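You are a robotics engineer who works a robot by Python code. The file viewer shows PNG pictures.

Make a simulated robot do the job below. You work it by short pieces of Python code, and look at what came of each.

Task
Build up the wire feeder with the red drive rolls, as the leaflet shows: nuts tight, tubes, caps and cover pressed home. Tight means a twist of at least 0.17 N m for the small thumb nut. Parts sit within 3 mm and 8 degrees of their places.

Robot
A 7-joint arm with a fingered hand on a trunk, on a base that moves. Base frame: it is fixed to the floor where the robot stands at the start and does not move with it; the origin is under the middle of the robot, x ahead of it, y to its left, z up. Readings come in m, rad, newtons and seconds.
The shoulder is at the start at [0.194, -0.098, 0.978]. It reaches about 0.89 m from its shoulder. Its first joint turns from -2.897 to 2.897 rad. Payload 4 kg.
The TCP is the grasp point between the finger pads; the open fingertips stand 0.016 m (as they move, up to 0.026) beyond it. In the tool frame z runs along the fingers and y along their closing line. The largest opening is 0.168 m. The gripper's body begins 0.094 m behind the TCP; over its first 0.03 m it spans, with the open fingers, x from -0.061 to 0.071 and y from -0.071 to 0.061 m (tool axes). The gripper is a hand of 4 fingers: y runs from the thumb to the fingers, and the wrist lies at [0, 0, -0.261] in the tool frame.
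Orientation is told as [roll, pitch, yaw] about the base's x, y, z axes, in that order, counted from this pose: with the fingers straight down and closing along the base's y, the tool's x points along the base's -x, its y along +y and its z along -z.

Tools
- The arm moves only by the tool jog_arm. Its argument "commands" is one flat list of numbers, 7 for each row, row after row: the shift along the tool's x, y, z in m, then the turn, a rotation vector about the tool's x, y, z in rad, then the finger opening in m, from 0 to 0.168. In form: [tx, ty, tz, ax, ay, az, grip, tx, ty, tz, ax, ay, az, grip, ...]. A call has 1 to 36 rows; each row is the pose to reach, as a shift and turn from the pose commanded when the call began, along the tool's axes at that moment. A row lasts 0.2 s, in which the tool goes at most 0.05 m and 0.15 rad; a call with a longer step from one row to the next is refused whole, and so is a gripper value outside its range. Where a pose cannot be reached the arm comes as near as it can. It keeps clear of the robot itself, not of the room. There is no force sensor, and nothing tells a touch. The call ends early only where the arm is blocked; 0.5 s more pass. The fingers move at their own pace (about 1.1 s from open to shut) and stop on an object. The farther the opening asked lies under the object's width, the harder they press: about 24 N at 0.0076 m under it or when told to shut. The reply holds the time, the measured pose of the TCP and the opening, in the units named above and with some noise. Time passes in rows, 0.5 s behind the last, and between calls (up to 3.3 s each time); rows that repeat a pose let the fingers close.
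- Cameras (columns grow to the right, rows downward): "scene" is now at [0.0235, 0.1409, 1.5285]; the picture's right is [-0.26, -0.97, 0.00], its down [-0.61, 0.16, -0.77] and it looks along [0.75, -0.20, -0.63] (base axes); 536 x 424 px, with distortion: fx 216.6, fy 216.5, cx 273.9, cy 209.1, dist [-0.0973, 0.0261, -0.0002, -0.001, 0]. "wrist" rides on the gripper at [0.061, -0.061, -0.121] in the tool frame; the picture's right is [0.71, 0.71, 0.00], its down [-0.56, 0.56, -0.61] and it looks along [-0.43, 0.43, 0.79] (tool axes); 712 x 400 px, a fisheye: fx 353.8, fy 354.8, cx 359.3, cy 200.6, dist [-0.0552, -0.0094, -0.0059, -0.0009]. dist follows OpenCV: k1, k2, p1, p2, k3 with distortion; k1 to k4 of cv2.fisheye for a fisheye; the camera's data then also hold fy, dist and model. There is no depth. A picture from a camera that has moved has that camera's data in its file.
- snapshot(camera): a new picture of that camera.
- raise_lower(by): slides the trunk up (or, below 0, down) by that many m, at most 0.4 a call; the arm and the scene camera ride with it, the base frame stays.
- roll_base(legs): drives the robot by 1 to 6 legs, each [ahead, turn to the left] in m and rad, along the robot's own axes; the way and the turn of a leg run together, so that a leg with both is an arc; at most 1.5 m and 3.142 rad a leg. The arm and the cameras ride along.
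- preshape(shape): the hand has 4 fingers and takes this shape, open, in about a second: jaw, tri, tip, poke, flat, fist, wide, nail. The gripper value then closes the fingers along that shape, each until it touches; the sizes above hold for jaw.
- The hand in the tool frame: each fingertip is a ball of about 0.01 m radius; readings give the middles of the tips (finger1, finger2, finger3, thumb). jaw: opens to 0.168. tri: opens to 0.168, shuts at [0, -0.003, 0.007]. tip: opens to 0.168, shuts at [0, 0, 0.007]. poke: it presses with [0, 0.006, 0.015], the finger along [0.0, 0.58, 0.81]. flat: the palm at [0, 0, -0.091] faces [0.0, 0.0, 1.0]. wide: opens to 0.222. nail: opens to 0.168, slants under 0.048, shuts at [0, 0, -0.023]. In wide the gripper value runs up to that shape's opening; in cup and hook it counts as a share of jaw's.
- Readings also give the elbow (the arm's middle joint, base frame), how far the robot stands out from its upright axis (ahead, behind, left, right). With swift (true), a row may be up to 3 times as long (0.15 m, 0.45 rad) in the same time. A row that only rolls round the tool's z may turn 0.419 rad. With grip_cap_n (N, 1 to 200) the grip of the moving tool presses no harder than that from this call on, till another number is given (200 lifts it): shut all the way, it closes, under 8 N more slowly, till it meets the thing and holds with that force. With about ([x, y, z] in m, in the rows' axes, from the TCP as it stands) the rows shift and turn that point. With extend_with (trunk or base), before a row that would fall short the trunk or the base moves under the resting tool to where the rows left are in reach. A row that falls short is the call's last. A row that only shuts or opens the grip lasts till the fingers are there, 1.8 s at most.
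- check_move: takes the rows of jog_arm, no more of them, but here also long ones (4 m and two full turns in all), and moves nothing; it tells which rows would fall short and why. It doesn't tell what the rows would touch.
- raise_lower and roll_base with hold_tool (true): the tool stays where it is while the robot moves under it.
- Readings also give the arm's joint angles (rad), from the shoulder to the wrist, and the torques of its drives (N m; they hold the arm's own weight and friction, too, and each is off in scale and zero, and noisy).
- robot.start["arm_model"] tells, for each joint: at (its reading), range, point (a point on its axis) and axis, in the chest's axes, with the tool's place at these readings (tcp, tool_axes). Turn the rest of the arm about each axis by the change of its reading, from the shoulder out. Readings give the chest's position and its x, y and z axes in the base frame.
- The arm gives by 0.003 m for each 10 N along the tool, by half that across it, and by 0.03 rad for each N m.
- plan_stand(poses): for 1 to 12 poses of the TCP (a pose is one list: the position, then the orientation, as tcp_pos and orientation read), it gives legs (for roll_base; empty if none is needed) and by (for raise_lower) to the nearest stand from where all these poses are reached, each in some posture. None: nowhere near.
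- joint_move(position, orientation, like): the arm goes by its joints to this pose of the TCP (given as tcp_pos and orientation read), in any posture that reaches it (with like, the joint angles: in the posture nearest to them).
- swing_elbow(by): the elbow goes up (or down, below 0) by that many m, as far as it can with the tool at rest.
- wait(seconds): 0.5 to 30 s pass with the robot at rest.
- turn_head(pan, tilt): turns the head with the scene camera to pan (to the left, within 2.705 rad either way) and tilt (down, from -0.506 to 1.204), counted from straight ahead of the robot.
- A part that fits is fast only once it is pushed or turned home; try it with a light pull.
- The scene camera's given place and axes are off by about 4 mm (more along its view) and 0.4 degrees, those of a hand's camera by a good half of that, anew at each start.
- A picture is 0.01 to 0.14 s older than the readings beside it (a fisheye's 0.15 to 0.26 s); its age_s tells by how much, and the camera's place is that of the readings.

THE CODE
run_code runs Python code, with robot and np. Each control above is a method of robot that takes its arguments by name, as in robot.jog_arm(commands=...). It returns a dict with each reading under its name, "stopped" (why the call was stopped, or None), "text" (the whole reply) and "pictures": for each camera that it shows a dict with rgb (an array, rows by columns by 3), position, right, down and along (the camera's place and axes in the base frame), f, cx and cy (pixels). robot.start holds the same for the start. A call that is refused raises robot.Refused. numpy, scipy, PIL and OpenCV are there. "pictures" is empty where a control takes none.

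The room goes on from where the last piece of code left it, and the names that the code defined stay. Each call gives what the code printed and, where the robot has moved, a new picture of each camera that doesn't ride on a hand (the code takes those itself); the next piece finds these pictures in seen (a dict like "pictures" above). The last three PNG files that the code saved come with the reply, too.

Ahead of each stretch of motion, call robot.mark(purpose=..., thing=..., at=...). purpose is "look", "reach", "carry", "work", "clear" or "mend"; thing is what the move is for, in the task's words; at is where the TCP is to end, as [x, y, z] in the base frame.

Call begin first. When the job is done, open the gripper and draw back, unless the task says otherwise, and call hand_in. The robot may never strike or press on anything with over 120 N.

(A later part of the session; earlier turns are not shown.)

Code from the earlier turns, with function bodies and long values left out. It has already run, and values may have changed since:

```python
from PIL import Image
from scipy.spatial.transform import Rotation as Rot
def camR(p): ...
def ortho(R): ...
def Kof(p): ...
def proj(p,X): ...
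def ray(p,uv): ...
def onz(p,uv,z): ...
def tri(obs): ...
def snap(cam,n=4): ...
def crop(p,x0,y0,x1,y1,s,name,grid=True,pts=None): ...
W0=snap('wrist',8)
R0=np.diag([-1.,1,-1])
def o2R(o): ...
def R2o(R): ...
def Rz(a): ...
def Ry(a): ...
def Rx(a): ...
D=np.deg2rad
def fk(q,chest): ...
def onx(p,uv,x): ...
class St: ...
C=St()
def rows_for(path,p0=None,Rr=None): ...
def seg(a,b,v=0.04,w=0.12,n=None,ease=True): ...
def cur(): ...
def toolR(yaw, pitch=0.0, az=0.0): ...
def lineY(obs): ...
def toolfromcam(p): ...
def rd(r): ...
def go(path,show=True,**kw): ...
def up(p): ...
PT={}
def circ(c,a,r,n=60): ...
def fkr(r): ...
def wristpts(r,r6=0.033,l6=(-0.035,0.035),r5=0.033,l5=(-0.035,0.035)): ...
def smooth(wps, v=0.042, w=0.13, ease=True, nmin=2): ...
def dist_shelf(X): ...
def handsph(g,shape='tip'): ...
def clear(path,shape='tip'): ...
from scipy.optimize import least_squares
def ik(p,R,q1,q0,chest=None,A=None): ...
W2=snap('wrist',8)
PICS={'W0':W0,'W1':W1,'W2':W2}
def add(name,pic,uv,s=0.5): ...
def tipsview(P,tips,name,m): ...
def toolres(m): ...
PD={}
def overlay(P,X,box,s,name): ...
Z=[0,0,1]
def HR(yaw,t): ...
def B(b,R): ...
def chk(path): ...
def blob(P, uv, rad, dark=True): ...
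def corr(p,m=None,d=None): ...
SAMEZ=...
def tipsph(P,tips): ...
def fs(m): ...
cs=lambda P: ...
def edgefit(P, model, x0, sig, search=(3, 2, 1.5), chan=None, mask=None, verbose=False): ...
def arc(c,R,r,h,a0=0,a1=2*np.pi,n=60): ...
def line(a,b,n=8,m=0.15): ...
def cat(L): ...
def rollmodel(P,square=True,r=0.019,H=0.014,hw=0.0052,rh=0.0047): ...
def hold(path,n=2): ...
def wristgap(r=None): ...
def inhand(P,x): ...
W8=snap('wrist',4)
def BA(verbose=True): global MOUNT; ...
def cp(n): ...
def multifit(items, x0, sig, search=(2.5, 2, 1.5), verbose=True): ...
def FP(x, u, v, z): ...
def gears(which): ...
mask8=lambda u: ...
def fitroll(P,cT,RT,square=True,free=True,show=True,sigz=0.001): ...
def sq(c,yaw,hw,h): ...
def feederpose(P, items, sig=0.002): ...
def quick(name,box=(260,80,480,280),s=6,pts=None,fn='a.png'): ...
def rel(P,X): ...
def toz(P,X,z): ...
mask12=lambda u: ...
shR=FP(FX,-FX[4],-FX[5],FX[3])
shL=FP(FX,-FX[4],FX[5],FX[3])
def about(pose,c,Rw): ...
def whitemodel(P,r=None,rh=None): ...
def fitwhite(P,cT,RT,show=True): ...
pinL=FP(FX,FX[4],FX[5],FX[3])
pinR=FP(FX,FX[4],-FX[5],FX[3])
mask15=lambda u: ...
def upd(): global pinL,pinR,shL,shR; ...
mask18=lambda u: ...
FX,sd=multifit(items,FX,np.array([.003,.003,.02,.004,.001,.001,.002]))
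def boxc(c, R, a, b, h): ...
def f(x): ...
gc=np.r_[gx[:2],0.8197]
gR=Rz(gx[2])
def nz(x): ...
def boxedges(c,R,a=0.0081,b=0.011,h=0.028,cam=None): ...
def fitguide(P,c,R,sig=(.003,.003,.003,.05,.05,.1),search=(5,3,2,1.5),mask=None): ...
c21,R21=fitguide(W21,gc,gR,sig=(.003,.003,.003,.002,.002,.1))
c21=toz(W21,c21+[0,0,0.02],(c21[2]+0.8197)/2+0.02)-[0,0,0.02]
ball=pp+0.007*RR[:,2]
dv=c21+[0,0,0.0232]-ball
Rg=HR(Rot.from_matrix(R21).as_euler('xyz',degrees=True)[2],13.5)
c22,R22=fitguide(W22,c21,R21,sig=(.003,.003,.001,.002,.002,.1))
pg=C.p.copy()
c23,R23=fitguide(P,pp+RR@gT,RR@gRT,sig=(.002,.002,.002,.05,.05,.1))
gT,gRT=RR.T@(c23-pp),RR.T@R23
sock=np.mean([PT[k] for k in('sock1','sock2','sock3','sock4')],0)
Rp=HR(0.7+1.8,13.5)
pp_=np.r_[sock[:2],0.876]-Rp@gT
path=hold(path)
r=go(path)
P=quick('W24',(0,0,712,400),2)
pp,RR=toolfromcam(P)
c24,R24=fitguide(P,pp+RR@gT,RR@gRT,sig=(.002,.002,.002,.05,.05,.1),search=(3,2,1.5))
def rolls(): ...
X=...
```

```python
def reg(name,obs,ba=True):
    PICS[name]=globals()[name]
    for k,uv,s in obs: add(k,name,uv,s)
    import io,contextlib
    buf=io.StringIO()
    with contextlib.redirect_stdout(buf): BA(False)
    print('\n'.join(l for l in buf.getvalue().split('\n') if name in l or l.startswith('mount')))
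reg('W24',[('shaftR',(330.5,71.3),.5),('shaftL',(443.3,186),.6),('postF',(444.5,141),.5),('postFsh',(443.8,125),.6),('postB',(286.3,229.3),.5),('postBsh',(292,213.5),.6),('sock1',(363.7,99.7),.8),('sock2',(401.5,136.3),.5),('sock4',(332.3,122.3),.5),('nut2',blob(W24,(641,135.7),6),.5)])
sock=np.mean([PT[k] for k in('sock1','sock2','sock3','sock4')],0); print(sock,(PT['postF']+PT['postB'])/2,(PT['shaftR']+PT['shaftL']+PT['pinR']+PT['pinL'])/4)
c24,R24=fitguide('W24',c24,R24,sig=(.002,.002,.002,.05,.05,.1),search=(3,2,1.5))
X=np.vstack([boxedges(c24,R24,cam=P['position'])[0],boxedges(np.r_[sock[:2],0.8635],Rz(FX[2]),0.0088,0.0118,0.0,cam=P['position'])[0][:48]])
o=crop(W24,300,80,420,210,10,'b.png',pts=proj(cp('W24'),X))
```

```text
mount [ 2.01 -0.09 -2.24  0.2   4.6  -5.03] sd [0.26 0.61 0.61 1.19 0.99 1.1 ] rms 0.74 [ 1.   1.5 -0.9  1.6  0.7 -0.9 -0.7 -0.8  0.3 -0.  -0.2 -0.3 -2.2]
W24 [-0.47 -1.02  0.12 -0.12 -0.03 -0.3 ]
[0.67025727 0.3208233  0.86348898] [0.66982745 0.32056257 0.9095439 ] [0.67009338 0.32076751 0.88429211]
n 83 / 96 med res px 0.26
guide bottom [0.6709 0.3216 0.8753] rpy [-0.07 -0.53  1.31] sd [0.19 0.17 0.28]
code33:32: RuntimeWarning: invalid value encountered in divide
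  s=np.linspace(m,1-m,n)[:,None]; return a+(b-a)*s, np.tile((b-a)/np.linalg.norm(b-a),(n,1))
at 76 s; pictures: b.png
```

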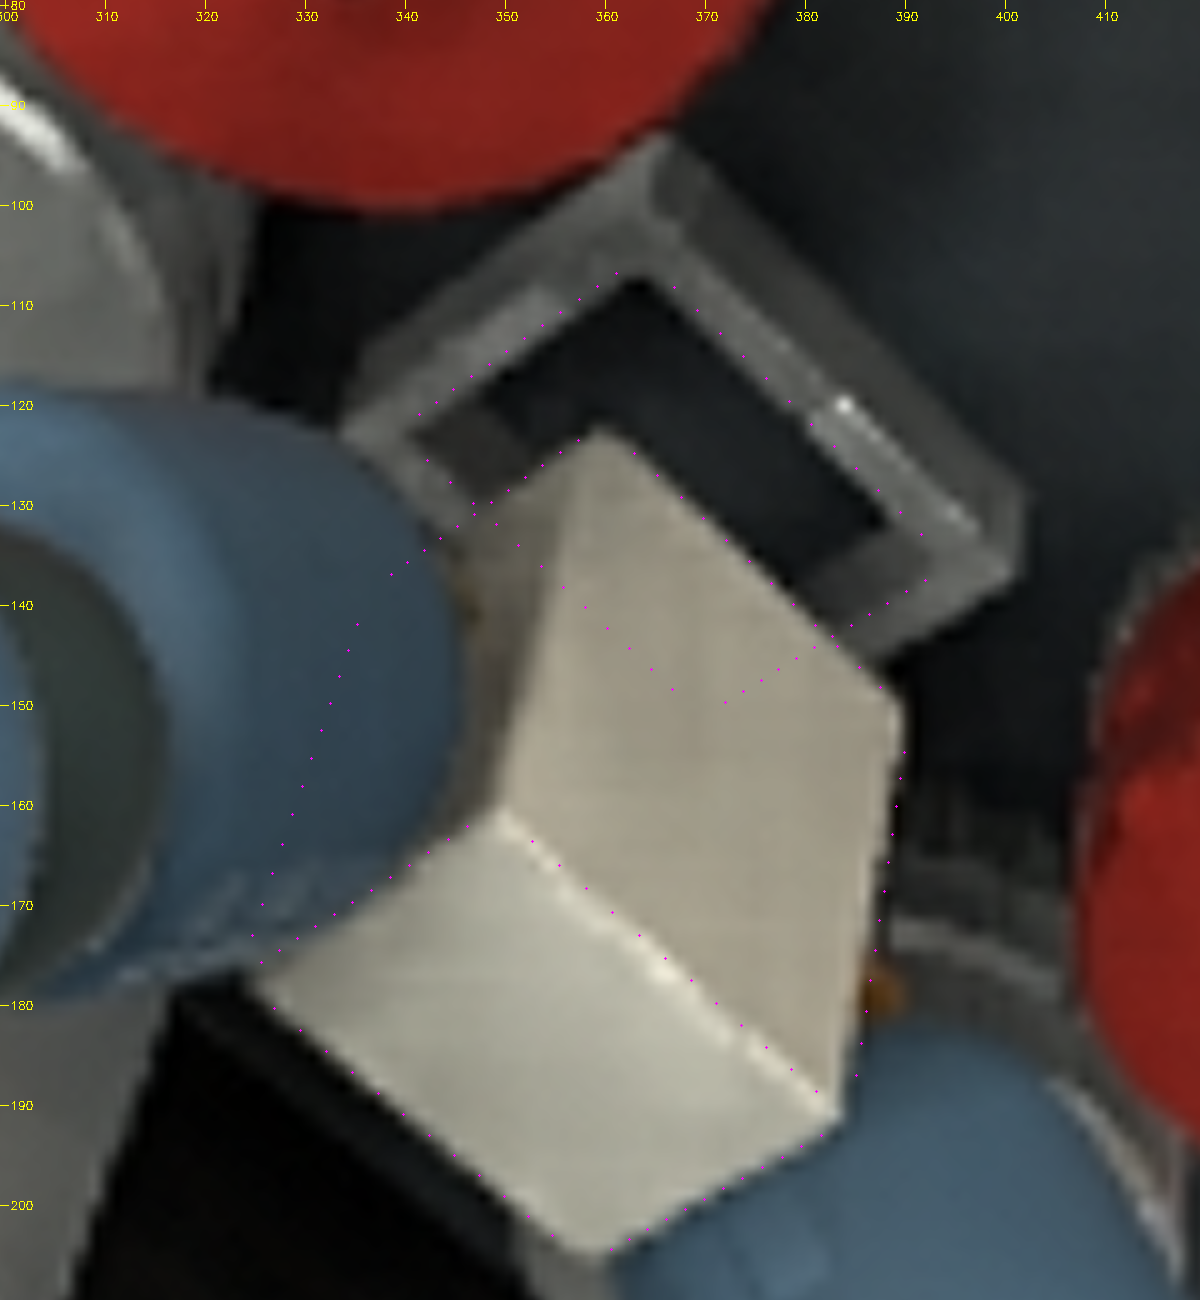

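```python
p1,Rp,_=about(cur(),C.p+C.R@gT,Rz(D(-0.6))); p1=p1+[-0.0006,-0.0007,0]
path=[(p1-[0,0,dz],Rp,0.014) for dz in(0.003,0.007,0.010,0.012,0.014,0.016)]
r=go(hold(path,2)); print(r['fingertips'],wristgap())
P=quick('W25',fn=None); pp,RR=toolfromcam(P); print(pp-C.p)
c25,R25=fitguide(P,pp+RR@gT,RR@gRT,sig=(.002,.002,.002,.05,.05,.1),search=(3,2,1.5),mask=lambda u:u[:,1]>150)
X=np.vstack([boxedges(c25,R25,cam=P['position'])[0],[PT[k] for k in('sock1','sock2','sock3','sock4','shaftR','shaftL','pinR','pinL','postF','postB')]])
o=overlay(P,X,(280,70,460,230),8,'b.png')
```

```text
t 77.7 tcp [0.6683 0.3197 0.8887] err mm [-0.6  0.3 -1.4] rot err deg [ 0.34 -0.07  0.19] w 0.0195 
 q [1.066, -1.756, 0.646, 1.45, 0.225, 0.846, -1.058] tau [0.21, 0.03, -15.87, -6.29, 0.28, -0.1, 0.05] trunk [-0.551, 0.039]
[[0.1063, -0.0002, 0.0005], [0.0, 0.0197, 0.0067], [-0.1063, -0.0002, 0.0011], [-0.0003, -0.0181, 0.006]] 0.0133
[-1.28707481e-03  1.06817948e-03  8.31031381e-05]
n 62 / 96 med res px 0.21
guide bottom [0.6721 0.3226 0.8583] rpy [-1.   -4.94  0.81] sd [0.6  0.6  0.57]
at 78 s; pictures: scene, b.png
```

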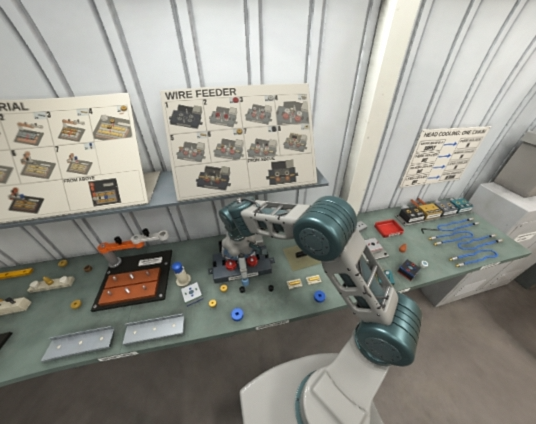

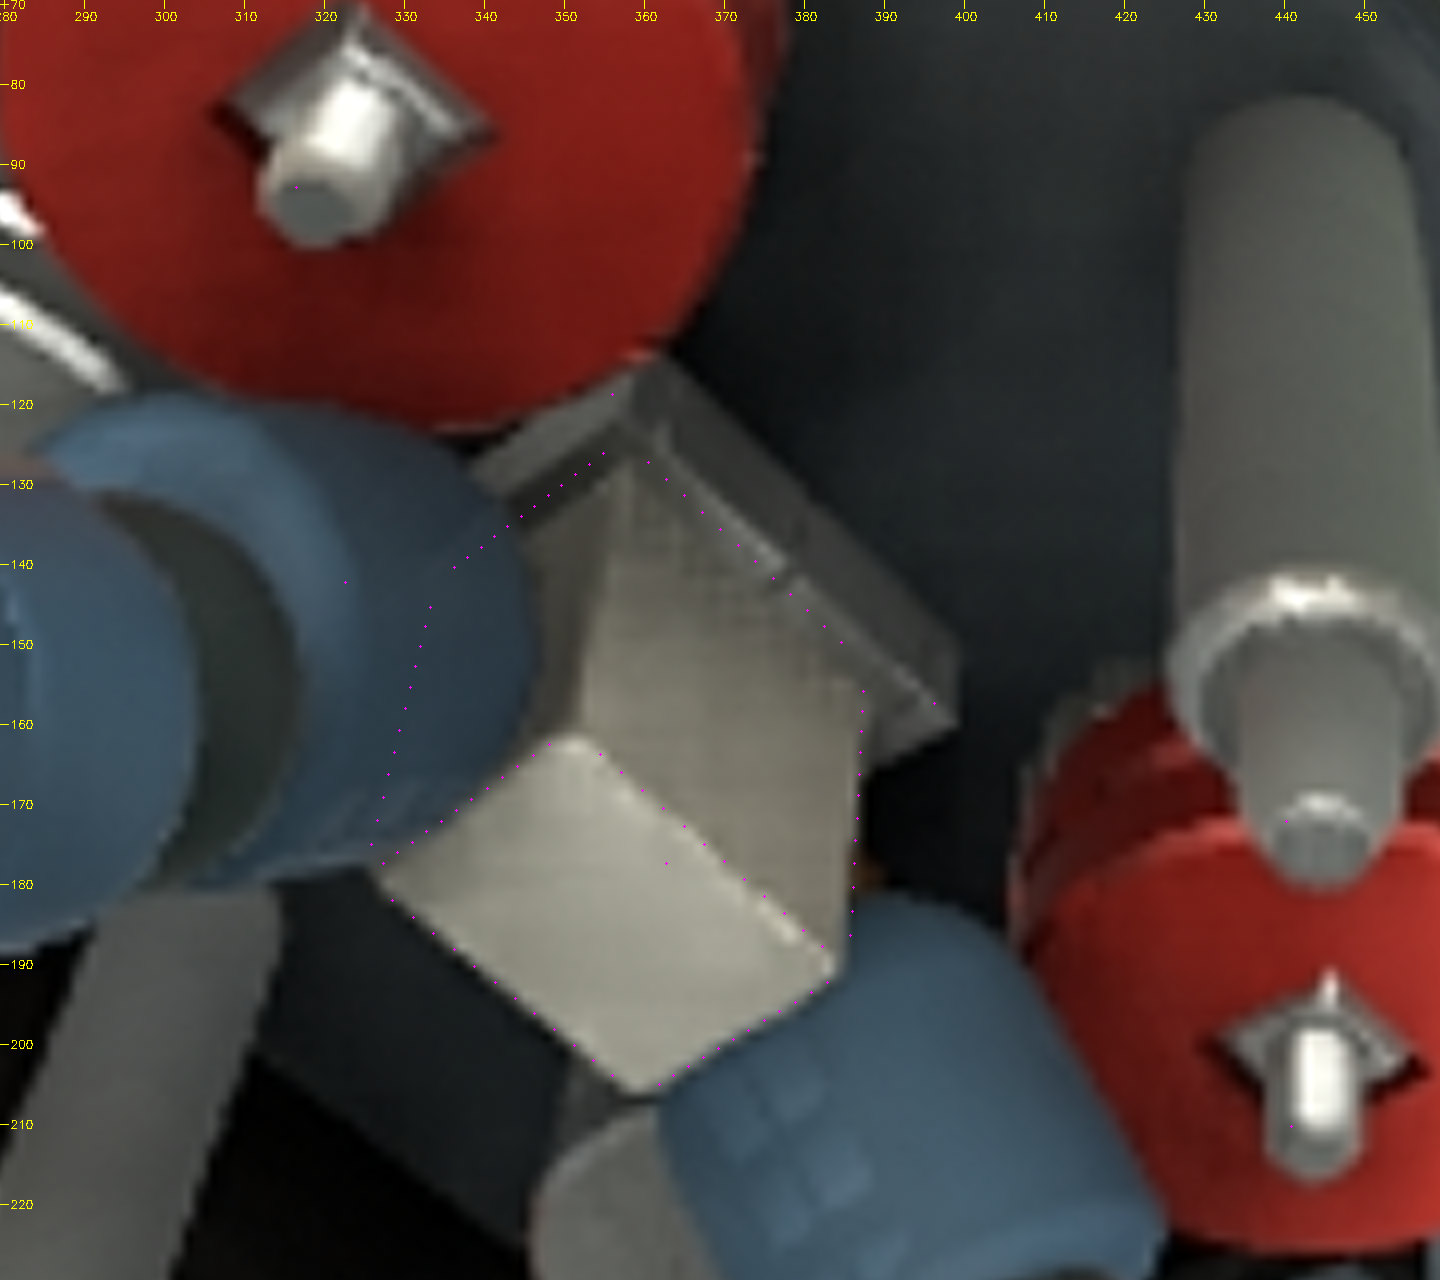

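```python
def bright(P,g=0.45,k=1.0):
    q=dict(P); q['rgb']=(255*np.clip(P['rgb']/255.*k,0,1)**g).astype(np.uint8); return q
o=[crop(bright(W15,0.5,3),405,105,505,195,7,'a.png'),crop(bright(W16,0.5,3),400,140,500,230,7,'a.png')]
o2=[crop(bright(W18,0.5,3),300,0,400,90,7,'a.png'),crop(bright(W24,0.5,3),400,170,500,260,7,'a.png')]
Image.fromarray(np.vstack([np.hstack(o),np.hstack(o2)])).save('a.png')
o=[crop(bright(W24,0.5,3),200,0,300,90,7,'b.png'),crop(bright(W25,0.5,3),170,0,300,117,5.39,'b.png')[:630,:700]]
o2=[crop(bright(W19,0.5,3),250,10,400,145,4.67,'b.png')[:630,:700],crop(bright(W8,0.5,3),430,180,530,270,7,'b.png')]
Image.fromarray(np.vstack([np.hstack(o),np.hstack(o2)])).save('b.png')
o=[crop(W14,40,10,170,120,6,'c.png'),crop(W17,200,120,330,230,6,'c.png')]
Image.fromarray(np.hstack(o)).save('c.png')
```

```text
at 78 s; pictures: a.png, b.png, c.png
```

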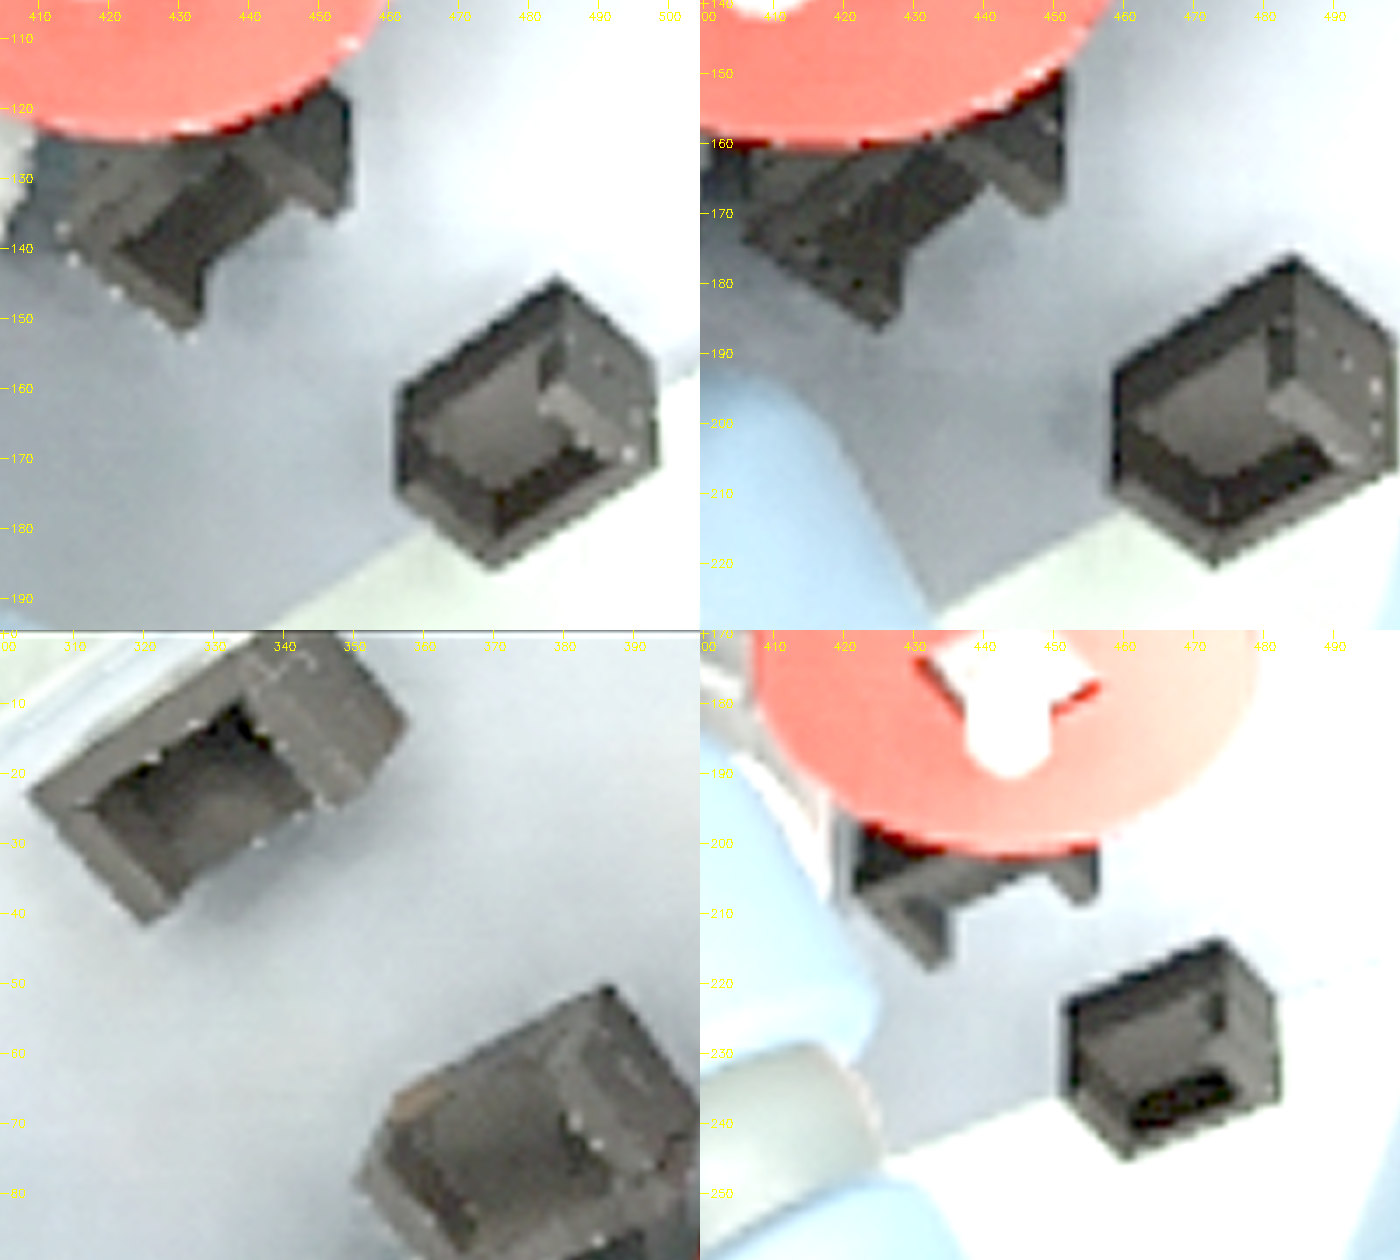

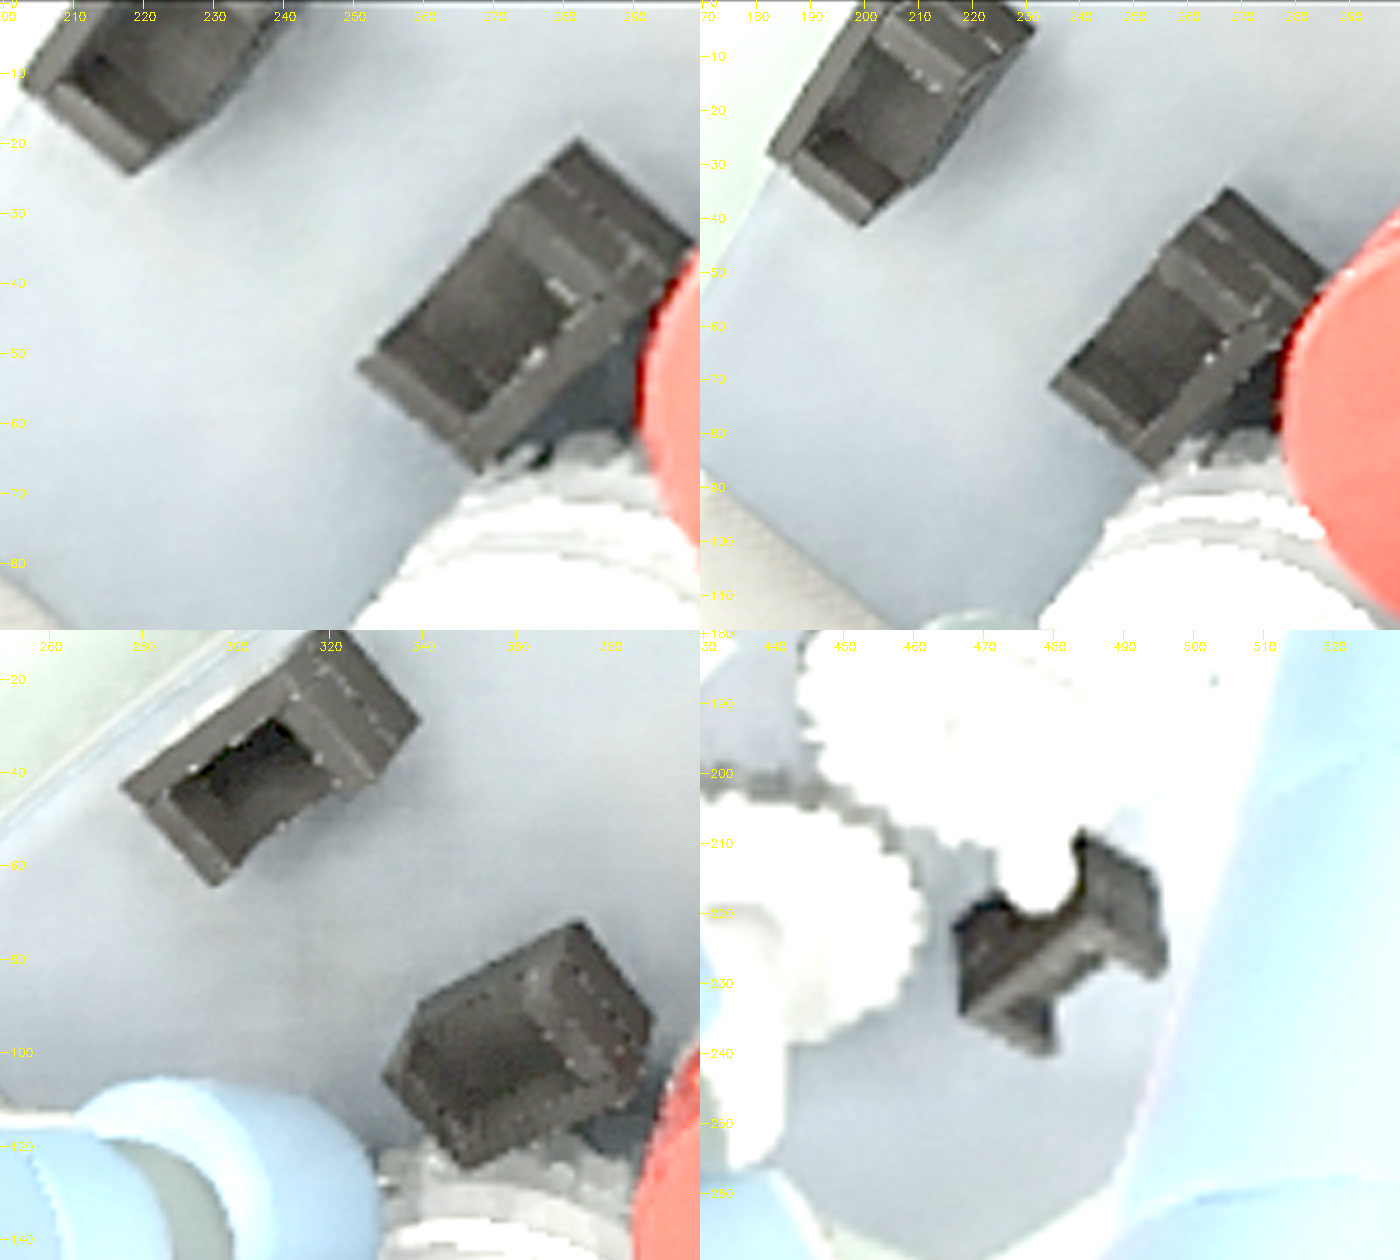

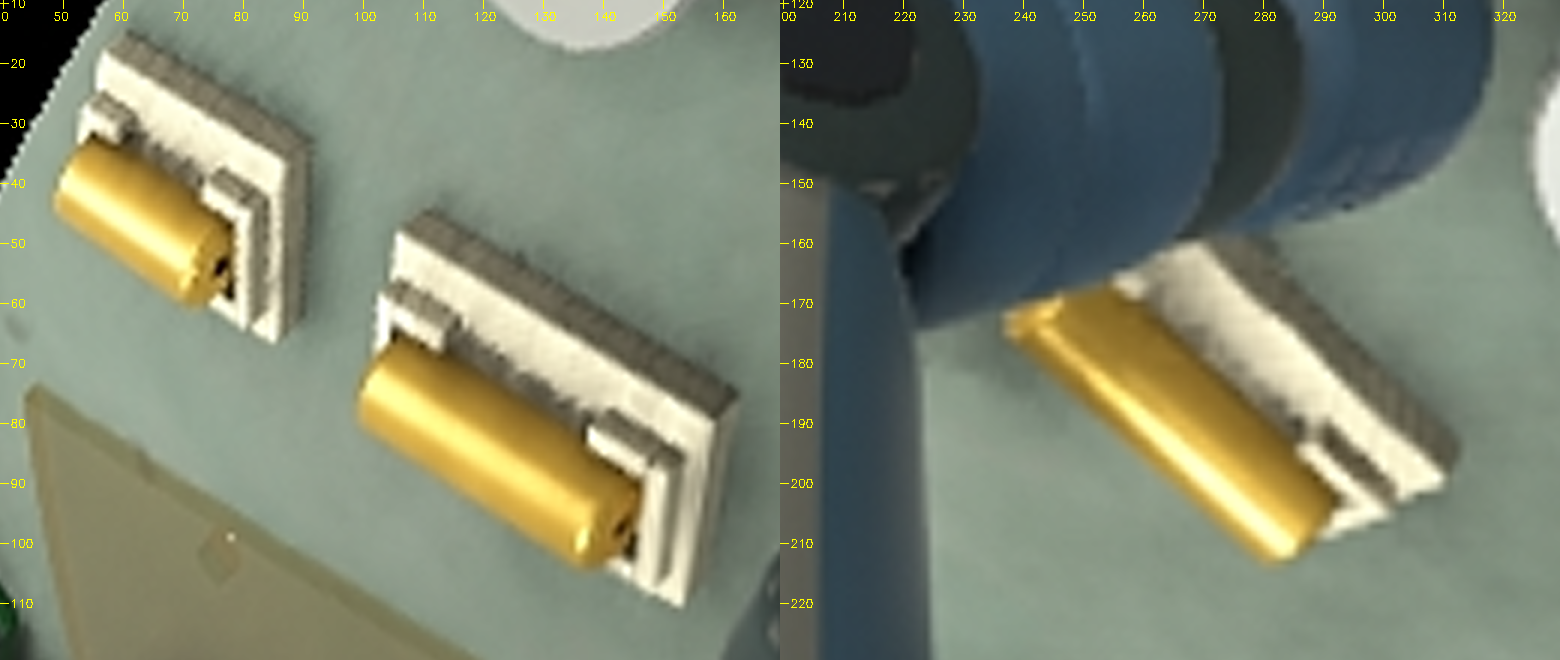

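```python
# (picture, side, su, which v, level, uv)
co=[('W15',1,1,3,1,(475,186.3)),('W15',1,1,2,1,(460.7,175)),('W15',1,-1,3,1,(499,171)),('W15',1,-1,2,0,(484,143.5)),('W15',1,1,2,0,(461,159.5)),
('W24',1,1,3,1,(460.5,245.5)),('W24',1,1,2,1,(451,236.3)),('W24',1,-1,3,1,(482.7,237)),('W24',1,-1,2,0,(473.7,213.3)),('W24',1,1,2,0,(451,222.3)),
('W15',1,1,1,1,(431.3,152.3)),('W15',1,1,0,1,(413,139.3)),('W24',1,1,1,1,(433,218.3)),('W24',1,1,0,1,(421.5,207)),('W8',1,1,1,1,(479.5,240.7)),('W8',1,1,0,1,(466.7,234.3)),('W8',1,-1,1,1,(496.3,228.7)),
('W18',-1,1,3,1,(303.3,23)),('W18',-1,1,2,1,(320.3,41.7)),('W18',-1,-1,2,0,(358,13)),('W24',-1,1,3,1,(202.5,11)),('W24',-1,1,2,1,(218.3,24.7)),
('W24',-1,1,1,1,(250.3,52)),('W24',-1,1,0,1,(268,67)),('W24',-1,-1,1,0,(282,19.3)),('W18',-1,1,1,1,(350,78)),('W18',-1,-1,1,0,(386.5,50))]
CP={n:cp(n) for n in PICS}
def clipP(x,side,su,vi,lv): return FP(x[:3],su*x[3],side*x[4+vi],x[8] if lv else x[9])
def f(x): return np.concatenate([proj(CP[n],clipP(x,sd_,su,vi,lv))[0]-uv for n,sd_,su,vi,lv,uv in co])
s=least_squares(f,[0.6703,0.3206,0.01,0.01,0.06,0.07,0.095,0.105,0.87,0.857],x_scale=0.001,loss='soft_l1'); CX=s.x; print(CX.round(4),np.rad2deg(CX[2]),np.abs(s.fun).max().round(2),np.abs(s.fun).mean().round(2))
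# inner pocket corners at the top
def toF(X): return np.r_[Rz(-CX[2])[:2,:2]@(X[:2]-CX[:2]),X[2]]
print('inner corners',toF(onz(CP['W15'],[(475,183)],CX[8])[0]).round(4),toF(onz(CP['W15'],[(492.5,171)],CX[8])[0]).round(4),toF(onz(CP['W18'],[(312,24.5)],CX[8])[0]).round(4),toF(onz(CP['W18'],[(334,9)],CX[8])[0]).round(4),toF(onz(CP['W24'],[(267,59.5)],CX[8])[0]).round(4),toF(onz(CP['W15'],[(421,139.5)],CX[8])[0]).round(4))
# floor: inner edge of the outer clip's floor (v = CX[6])
for n,uv in(('W15',(473,158)),('W24',(463,223.5))):
    q=CP[n]; zs=np.linspace(0.857,0.87,27); v=[toF(onz(q,[uv],z)[0])[1] for z in zs]; print('floor z',np.interp(CX[6],v[::-1],zs[::-1]))
print('tray A corners',tri([(CP['W2'],(209.8,41)),(corr(W14),(105.5,48)),(CP['W0'],(244.5,118))]),tri([(CP['W2'],(190,72.3)),(CP['W0'],(232.5,132))]),tri([(CP['W0'],(262.7,155.5)),(CP['W3'],(284.5,223.5)),(corr(W14),(153.3,110.5))]))
print('tube A end',tri([(corr(W14),(143,97)),(CP['W3'],(268.5,213.5))]),'tube B end',tri([(corr(W14),(76,53.5)),(CP['W2'],(164.5,37))]))
```

```text
[0.6709 0.3214 0.0133 0.0089 0.0592 0.0713 0.0936 0.1055 0.8674 0.8551] 0.7607551748936523 0.85 0.28
inner corners [0.0073 0.1035 0.8674] [-0.0064  0.1031  0.8674] [ 0.0063 -0.1027  0.8674] [-0.0067 -0.1029  0.8674] [ 0.0061 -0.0624  0.8674] [0.0061 0.0619 0.8674]
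floor z 0.8604621166901414
floor z 0.8605150771153455
tray A corners (array([0.53396605, 0.11408352, 0.82596343]), [0.00038447205982194814, 0.0008481114788277676, 0.0008365615338447577]) (array([0.56402051, 0.11407033, 0.82452688]), [0.0006549491997523746, 0.0006549491997522432]) (array([0.56235697, 0.165656  , 0.82585649]), [0.00010957269192370395, 0.0005899519328484699, 0.0006847136420683219])
tube A end (array([0.55278369, 0.15651244, 0.82760829]), [0.0003786241565087945, 0.0003786241565087054]) tube B end (array([0.54763613, 0.0850402 , 0.83246711]), [0.0007718977961165801, 0.0007718977961165528])
at 78 s; pictures: none, as the robot has not moved
```

```python
def intool(P,uv,axis,val):
    pp,RR=toolfromcam(P); q=corr(P); o=RR.T@(q['position']-pp); d=RR.T@ray(q,uv)[0]; return (o+d*(val-o[axis])/d[axis]).round(4)
for nm,P,uv in(('f1 .1235',W20,(580,99)),('f1 .106',W24,(556.5,101.7)),('f1 .098',W18,(547.5,105)),('f1 .093 jaw',W0,(543.5,105.5))):
    print(nm,intool(P,uv,1,-0.011),intool(P,uv,1,-0.014))
for nm,P,uv in(('th .0933',W0,(162.5,103.5)),('th .045',W2,(183,111)),('th .027',W18,(217.5,127)),('th .018',W24,(239,139))):
    print(nm,intool(P,uv,0,0.011),intool(P,uv,0,0.014))
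print('post top',tri([(CP['W1'],(367,269)),(CP['W8'],(611,323)),(CP['W15'],(607.5,307))]))
q=CP['W15']; e=onz(q,[(589,300),(627,300)],0.905); print(e,np.linalg.norm(e[0]-e[1]))
print('base',onz(CP['W1'],[(366,226)],0.823),onz(CP['W1'],[(348,226),(384.5,226)],0.823))
```

```text
f1 .1235 [ 0.0838 -0.011  -0.0589] [ 0.0825 -0.014  -0.0628]
f1 .106 [ 0.0791 -0.011  -0.0541] [ 0.0781 -0.014  -0.0583]
f1 .098 [ 0.0768 -0.011  -0.0529] [ 0.076  -0.014  -0.0571]
f1 .093 jaw [ 0.0759 -0.011  -0.052 ] [ 0.0752 -0.014  -0.0563]
th .0933 [ 0.011  -0.0758 -0.0508] [ 0.014  -0.075  -0.0549]
th .045 [ 0.011  -0.0704 -0.0478] [ 0.014  -0.0698 -0.0521]
th .027 [ 0.011  -0.0602 -0.0438] [ 0.014  -0.0603 -0.0483]
th .018 [ 0.011  -0.0534 -0.0419] [ 0.014  -0.0538 -0.0466]
post top (array([0.64644534, 0.54204799, 0.91165141]), [0.0008935880876090464, 0.0009998360247806912, 0.0015150806827575534])
[[0.65959529 0.53677356 0.905     ]
 [0.63551948 0.56432588 0.905     ]] 0.036589278598651104
base [[0.64772543 0.54448612 0.823     ]] [[0.66783829 0.52645625 0.823     ]
 [0.62706607 0.56315055 0.823     ]]
at 78 s; pictures: none, as the robot has not moved
```

```python
p1=C.p+[0.001,0,-0.001]
r=go([(p1,Rp,0.014)]*2+[(p1,Rp,0.029)],show=False)
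robot.mark(purpose='clear',thing='centre guide',at=list(p1+[0,0,0.05]))
tA=np.array([0.549,0.1385,0.8315])
Rg=Rx(D(6))@Rz(D(-90))@R0
ph=B(tA+[0,0,0.004+0.028],Rg)
path=[cur()]+smooth([cur(),(p1+[-0.003,0,0.02],Rp,0.029),(p1+[-0.018,-0.015,0.052],HR(-5,13.5),0.029),(np.array([0.58,0.20,0.935]),toolR(D(-62),D(5),0),0.028),(ph,Rg,0.028)],v=0.04,w=0.14)
path=hold(path); print(len(path),clear(path).min()); chk(path)
def lowest(path,rad=(0.124,-0.013)):
    for p,R,g in path: print((p+R@[rad[0],0,rad[1]]).round(3),(p+R@[-rad[0],0,rad[1]]).round(3),(p+0.007*R[:,2]).round(3))
lowest(path[::2])
robot.mark(purpose='reach',thing='tube',at=list(ph-[0,0,0.028]))
r=go(path); print(r['fingertips'])
P=quick('W26',(0,0,712,400),2); print(toolfromcam(P)[0]-C.p)
crop(P,280,70,440,230,7,'b.png')
```

```text
17 0.014
[0.546 0.315 0.873] [0.787 0.323 0.931] [0.672 0.319 0.882]
[0.53  0.315 0.924] [0.77  0.297 0.982] [0.655 0.306 0.934]
[0.513 0.319 0.93 ] [0.742 0.237 0.978] [0.632 0.277 0.934]
[0.509 0.321 0.935] [0.71  0.181 0.97 ] [0.612 0.25  0.933]
[0.513 0.318 0.94 ] [0.672 0.129 0.961] [0.595 0.223 0.93 ]
[0.523 0.306 0.943] [0.628 0.082 0.949] [0.577 0.194 0.926]
[0.537 0.283 0.923] [0.583 0.04  0.909] [0.56  0.163 0.896]
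[0.549 0.26  0.896] [0.549 0.013 0.87 ] [0.549 0.138 0.864]
[0.549 0.26  0.896] [0.549 0.013 0.87 ] [0.549 0.138 0.864]
t 83.1 tcp [0.5499 0.1386 0.8701] err mm [ 0.9  0.8 -0.4] rot err deg [0.02 0.06 0.11] w 0.0276 
 q [1.648, -1.848, 0.478, 1.784, -0.155, 0.848, 0.363] tau [0.72, -0.07, -13.43, -5.39, -0.23, -0.03, 0.08] trunk [-0.551, 0.039]
[[0.1241, 0.0005, -0.0127], [-0.0003, 0.0237, 0.0062], [-0.1238, -0.0005, -0.0118], [0.0003, -0.0238, 0.0074]]
[-0.00015447 -0.00064865 -0.00150515]
at 83 s; pictures: scene, a.png, b.png
```

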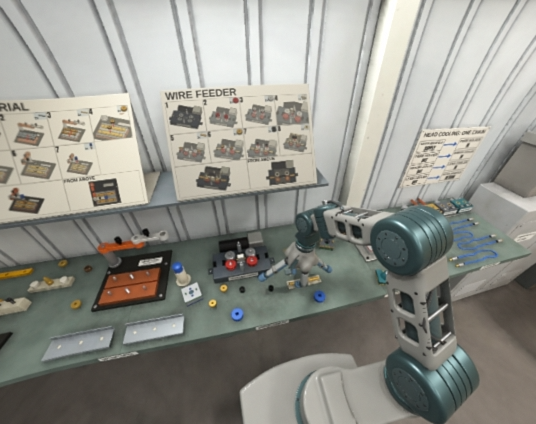

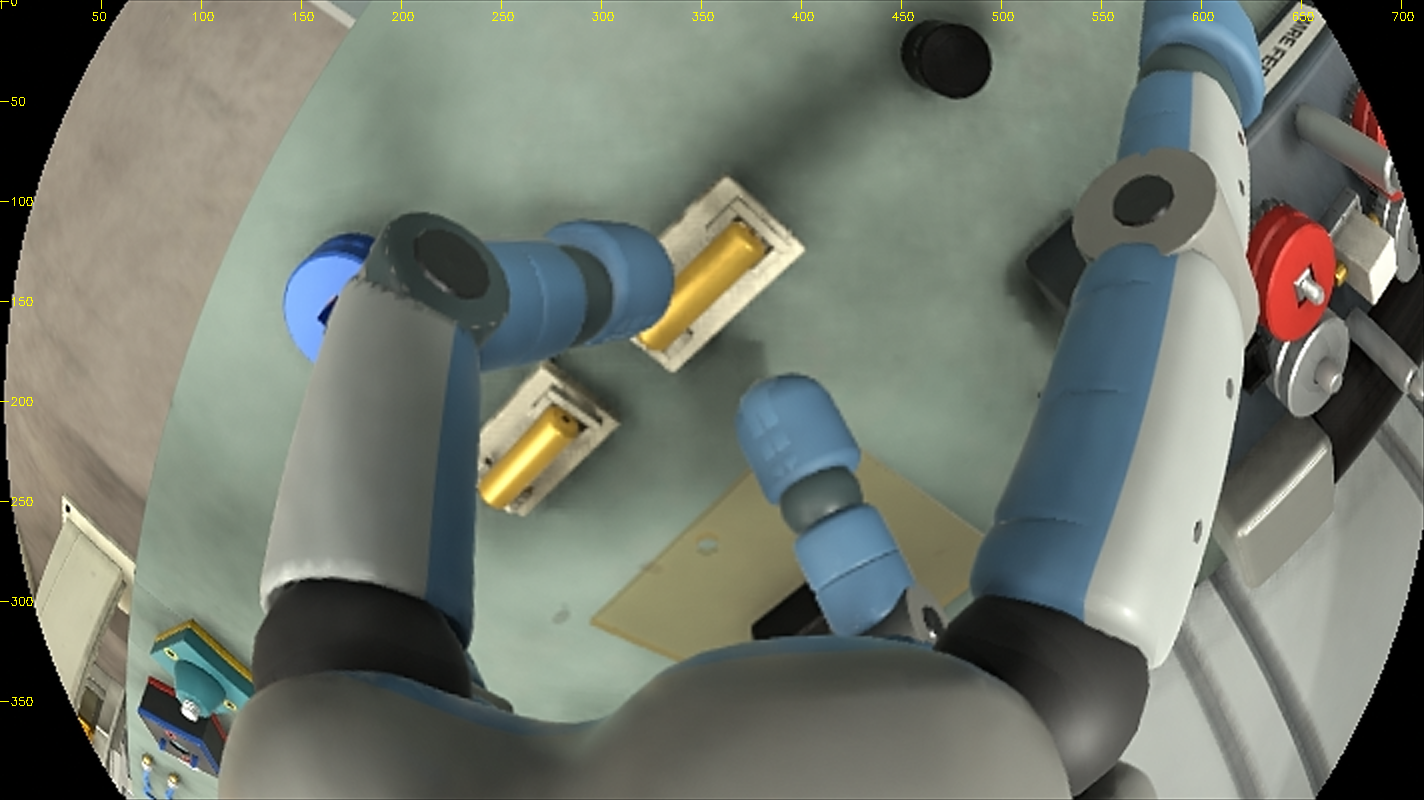

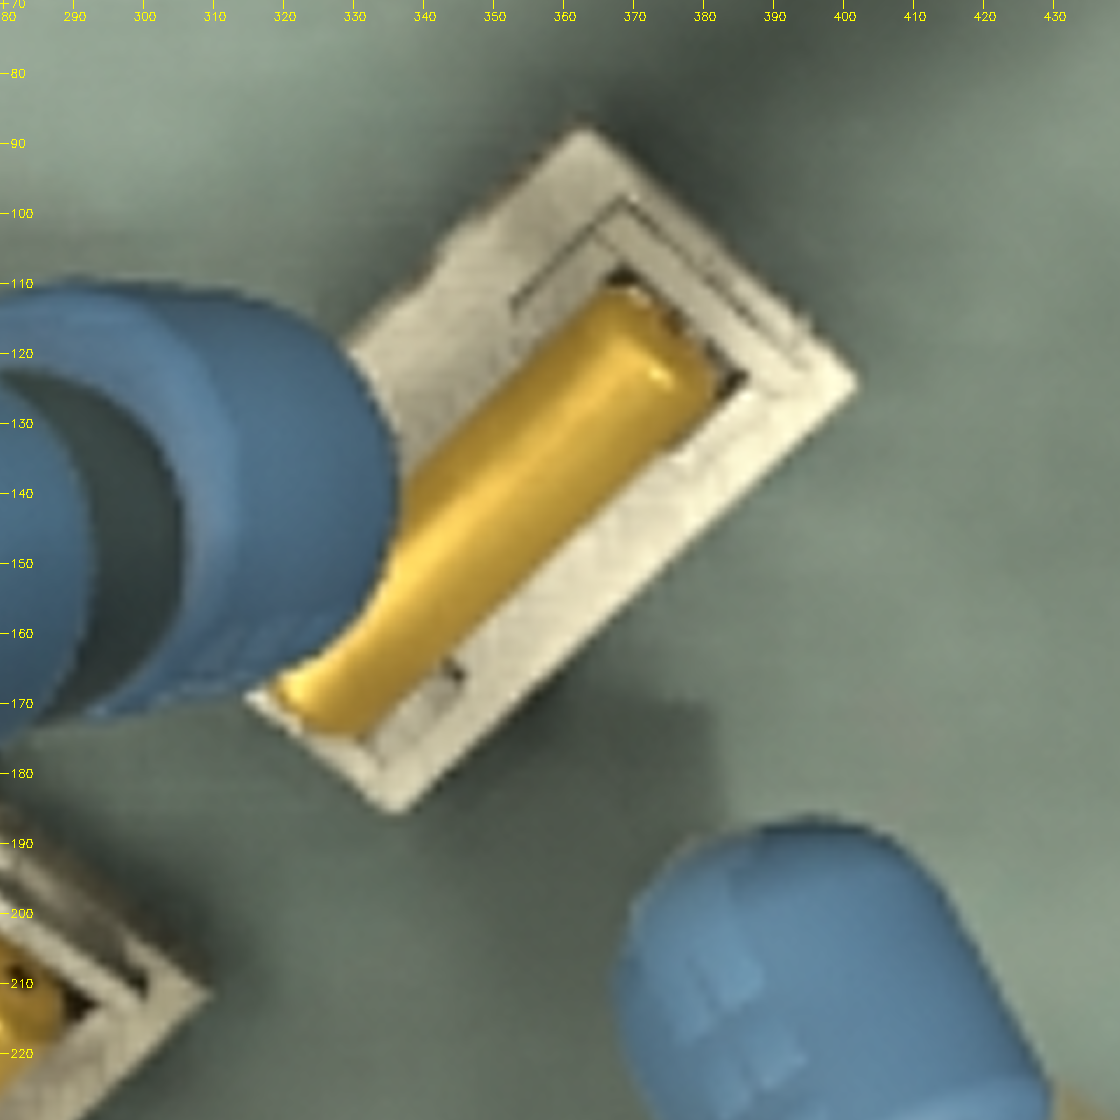

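```python
PICS['W14']=W14; PICS['W17']=W17
add('white2','W14',blob(W14,(362.5,150),14),0.3); add('blue2','W14',blob(W14,(484.5,214.5),15),0.4)
add('lab1','W14',(252.3,219.3),.7); add('lab2','W14',(242.7,239.5),.7); add('lab3','W14',(371.5,281.3),.7); add('lab4','W14',(366.5,303.3),.7)
add('blue1','W17',blob(W17,(252,45),17),0.4); add('white1','W17',blob(W17,(363,153),14),0.3); add('white1','W0',blob(W0,(289.7,99),7),0.3)
add('lab1','W17',(321.5,287.3),.7); add('lab2','W17',(316.3,307),.7)
# tray corners (top face): f/b = front/back, l/r = left/right
add('Afl','W26',(362.7,87.7)); add('Abl','W26',(402.3,124)); add('Abr','W26',(335.7,186.3))
add('Afl','W14',(158.7,79.5)); add('Abl','W14',(153.3,110.5)); add('Afr','W14',(105.5,48))
add('Afl','W17',(310.5,199)); add('Afr','W2',(209.8,41)); add('Abr','W2',(190,72.3)); add('Abl','W3',(284.5,223.5)); add('Afl','W3',(278.5,190.5)); add('Abl','W0',(262.7,155.5)); add('Abr','W0',(232.5,132))
add('Bfl','W2',(185,22)); add('Bbl','W2',(167,54.5)); add('Bbr','W2',(122.5,19.5)); add('Bfl','W14',(87.3,36)); add('Bbl','W14',(85.3,66.7)); add('Bbl','W26',(310,211.7)); add('Bbr','W26',(261,257.5)); add('Bbl','W0',(219,122.5))
SAMEZ.append(['Afl','Abl','Abr','Afr','Bfl','Bbl','Bbr'])
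reg('W26',[('shaftR',(658,149),.8),('pinR',(666.5,191),1.)])
for k in SAMEZ[-1]: print(k,PT[k].round(4))
for a in('W14','W17'): print(a,(PD[a]*1000).round(2))
def tubeedges(c,ax,cam,r=0.006,L=0.040,ch=0.0005):
    ax=ax/np.linalg.norm(ax); v=cam-c; vp=v-ax*(v@ax); dist=np.linalg.norm(vp); e1=vp/dist; e2=np.cross(ax,e1)
    th=np.arccos(r/dist); out=[]
    for sgn in(1,-1):
        o=c+r*(np.cos(th)*e1+sgn*np.sin(th)*e2); out.append(line(o-ax*L/2,o+ax*L/2,30,0.06))
    for sgn in(1,-1):
        ce=c+sgn*ax*(L/2-ch*0.6); facing=(cam-ce)@ax*sgn>0
        t=np.linspace(-th+0.35,th-0.35,16) if not facing else np.linspace(th+0.35,2*np.pi-th-0.35,16)
        out.append((ce+(r-ch*0.6)*(np.outer(np.cos(t),e1)+np.outer(np.sin(t),e2)),np.outer(-np.sin(t),e1)+np.outer(np.cos(t),e2)))
    return cat(out)
CP={n:cp(n) for n in PICS}
def tm(n): return lambda x: tubeedges(x[:3],np.array([-np.sin(x[3]),np.cos(x[3]),0]),CP[n]['position'],x[4],x[5])
xa,sd=multifit([(CP['W26'],tm('W26'),lambda u:np.hypot(u[:,0]-305,u[:,1]-140)>34),(CP['W14'],tm('W14'),None),(CP['W2'],tm('W2'),lambda u:u[:,1]<82),(CP['W17'],tm('W17'),lambda u:u[:,1]>176),(CP['W3'],tm('W3'),lambda u:u[:,0]>226)],np.r_[tA,0,0.006,0.040],np.array([.003,.003,.003,.05,.001,.003]),search=(4,2.5,1.5)); print(xa.round(4),(sd*1000).round(2))
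xb,sd=multifit([(CP['W26'],tm('W26'),lambda u:u[:,0]>243),(CP['W14'],tm('W14'),None),(CP['W2'],tm('W2'),None)],np.r_[0.547,0.067,xa[2],0,xa[4],xa[5]],np.array([.003,.003,.003,.05,.001,.003]),search=(4,2.5,1.5)); print(xb.round(4),(sd*1000).round(2))
o1=crop(W26,230,80,410,265,5,'a.png',pts=proj(CP['W26'],np.vstack([tm('W26')(xa)[0],tm('W26')(xb)[0]])))
o2=crop(W14,40,10,170,141.5,7,'a.png',pts=proj(CP['W14'],np.vstack([tm('W14')(xa)[0],tm('W14')(xb)[0]])))
Image.fromarray(np.hstack([o1[:920],o2[:920]])).save('a.png')
```

```text
mount [ 1.99 -0.67 -2.3  -0.31  5.39 -4.59] sd [0.24 0.5  0.57 1.08 0.92 0.9 ] rms 0.75 [ 0.9  2.  -0.9  2.1  0.6 -0.6 -0.8 -0.5 -0.1 -0.3 -0.1 -0.3 -2.2]
W26 [ 0.59  0.24  0.25 -0.16 -0.27  0.6 ]
Afl [0.533  0.165  0.8247]
Abl [0.5624 0.1655 0.8248]
Abr [0.5629 0.1137 0.8248]
Afr [0.5336 0.1137 0.8248]
Bfl [0.5335 0.0905 0.8248]
Bbl [0.5636 0.0905 0.8248]
Bbr [0.5636 0.0391 0.8248]
W14 [ 0.58  0.31  0.16  0.86 -0.   -0.29]
W17 [-0.33  0.81  0.42  0.17 -0.01  0.63]
n [64, 64, 43, 29, 59] med 0.175
[0.547  0.1389 0.8315 0.0124 0.0059 0.04  ] [0.09 0.1  0.11 5.05 0.04 0.2 ]
n [77, 79, 40] med 0.378
[0.5491 0.0638 0.8274 0.0259 0.006  0.0416] [0.12 0.21 0.18 7.22 0.06 0.35]
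at 83 s; pictures: a.png
```

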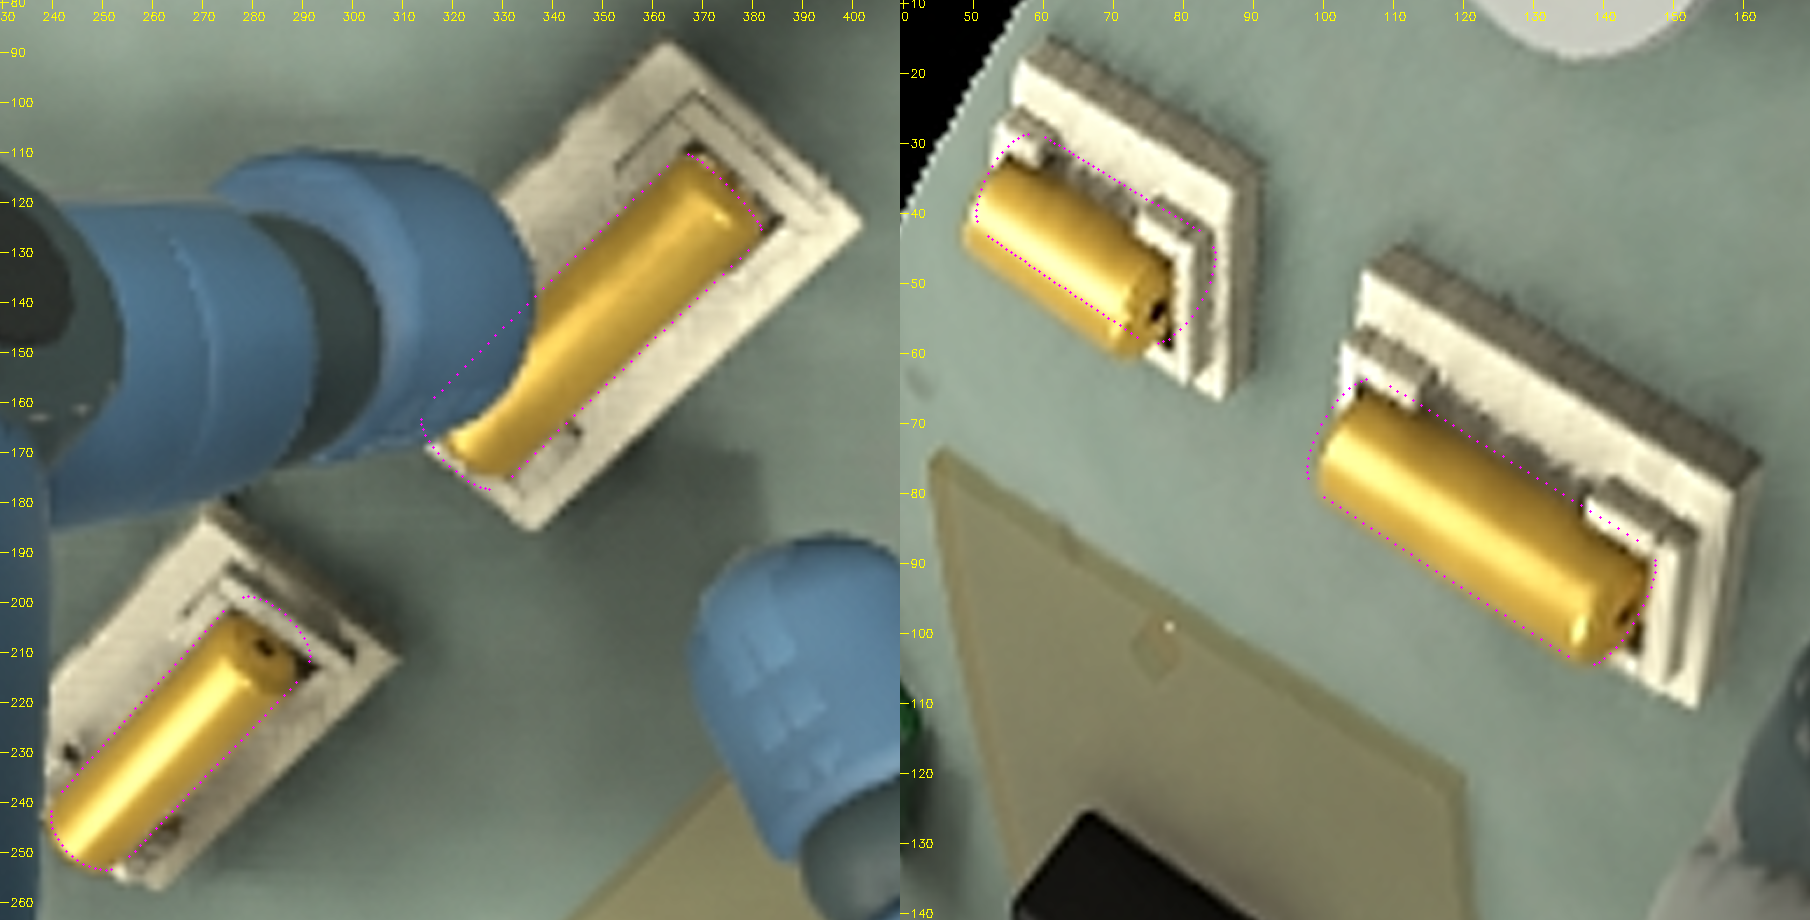

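```python
def yel(P):
    a=P['rgb'].astype(float); s=np.clip(((a[...,0]+a[...,1])/2-a[...,2])/(a.max(2)+25),0,0.42)*500
    q=dict(P); q['rgb']=np.repeat(s[...,None],3,2); return q
xa,sd=multifit([(yel(CP['W26']),tm('W26'),lambda u:np.hypot(u[:,0]-305,u[:,1]-140)>34),(yel(CP['W14']),tm('W14'),lambda u:u[:,1]>68+(u[:,0]-100)*0.6),(yel(CP['W2']),tm('W2'),lambda u:u[:,1]<82),(yel(CP['W17']),tm('W17'),lambda u:u[:,1]>176),(yel(CP['W3']),tm('W3'),lambda u:u[:,0]>226)],np.r_[0.548,0.1395,0.8308,0.01,0.0058,0.039],np.array([.002,.002,.001,.03,.001,.003]),search=(3,2,1.5)); print(xa.round(4),(sd*1000).round(2))
xb,sd=multifit([(yel(CP['W26']),tm('W26'),lambda u:u[:,0]>243),(yel(CP['W14']),tm('W14'),lambda u:u[:,1]>34+(u[:,0]-50)*0.65),(yel(CP['W2']),tm('W2'),None)],np.r_[0.5486,0.0648,xa[2],0,xa[4],xa[5]],np.array([.002,.002,.001,.03,.001,.003]),search=(3,2,1.5)); print(xb.round(4),(sd*1000).round(2))
o1=crop(W26,230,80,410,265,5,'a.png',pts=proj(CP['W26'],np.vstack([tm('W26')(xa)[0],tm('W26')(xb)[0]])))
o2=crop(W14,40,10,170,141.5,7,'a.png',pts=proj(CP['W14'],np.vstack([tm('W14')(xa)[0],tm('W14')(xb)[0]])))
Image.fromarray(np.hstack([o1[:920],o2[:920]])).save('a.png')
```

```text
n [61, 47, 41, 65, 64] med 0.105
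[0.5467 0.1395 0.8321 0.0012 0.0059 0.0389] [0.08 0.1  0.09 4.45 0.03 0.19]
n [78, 47, 89] med 0.105
[0.5475 0.0652 0.832  0.0099 0.0059 0.0391] [0.11 0.15 0.16 4.7  0.04 0.24]
at 83 s; pictures: a.png
```

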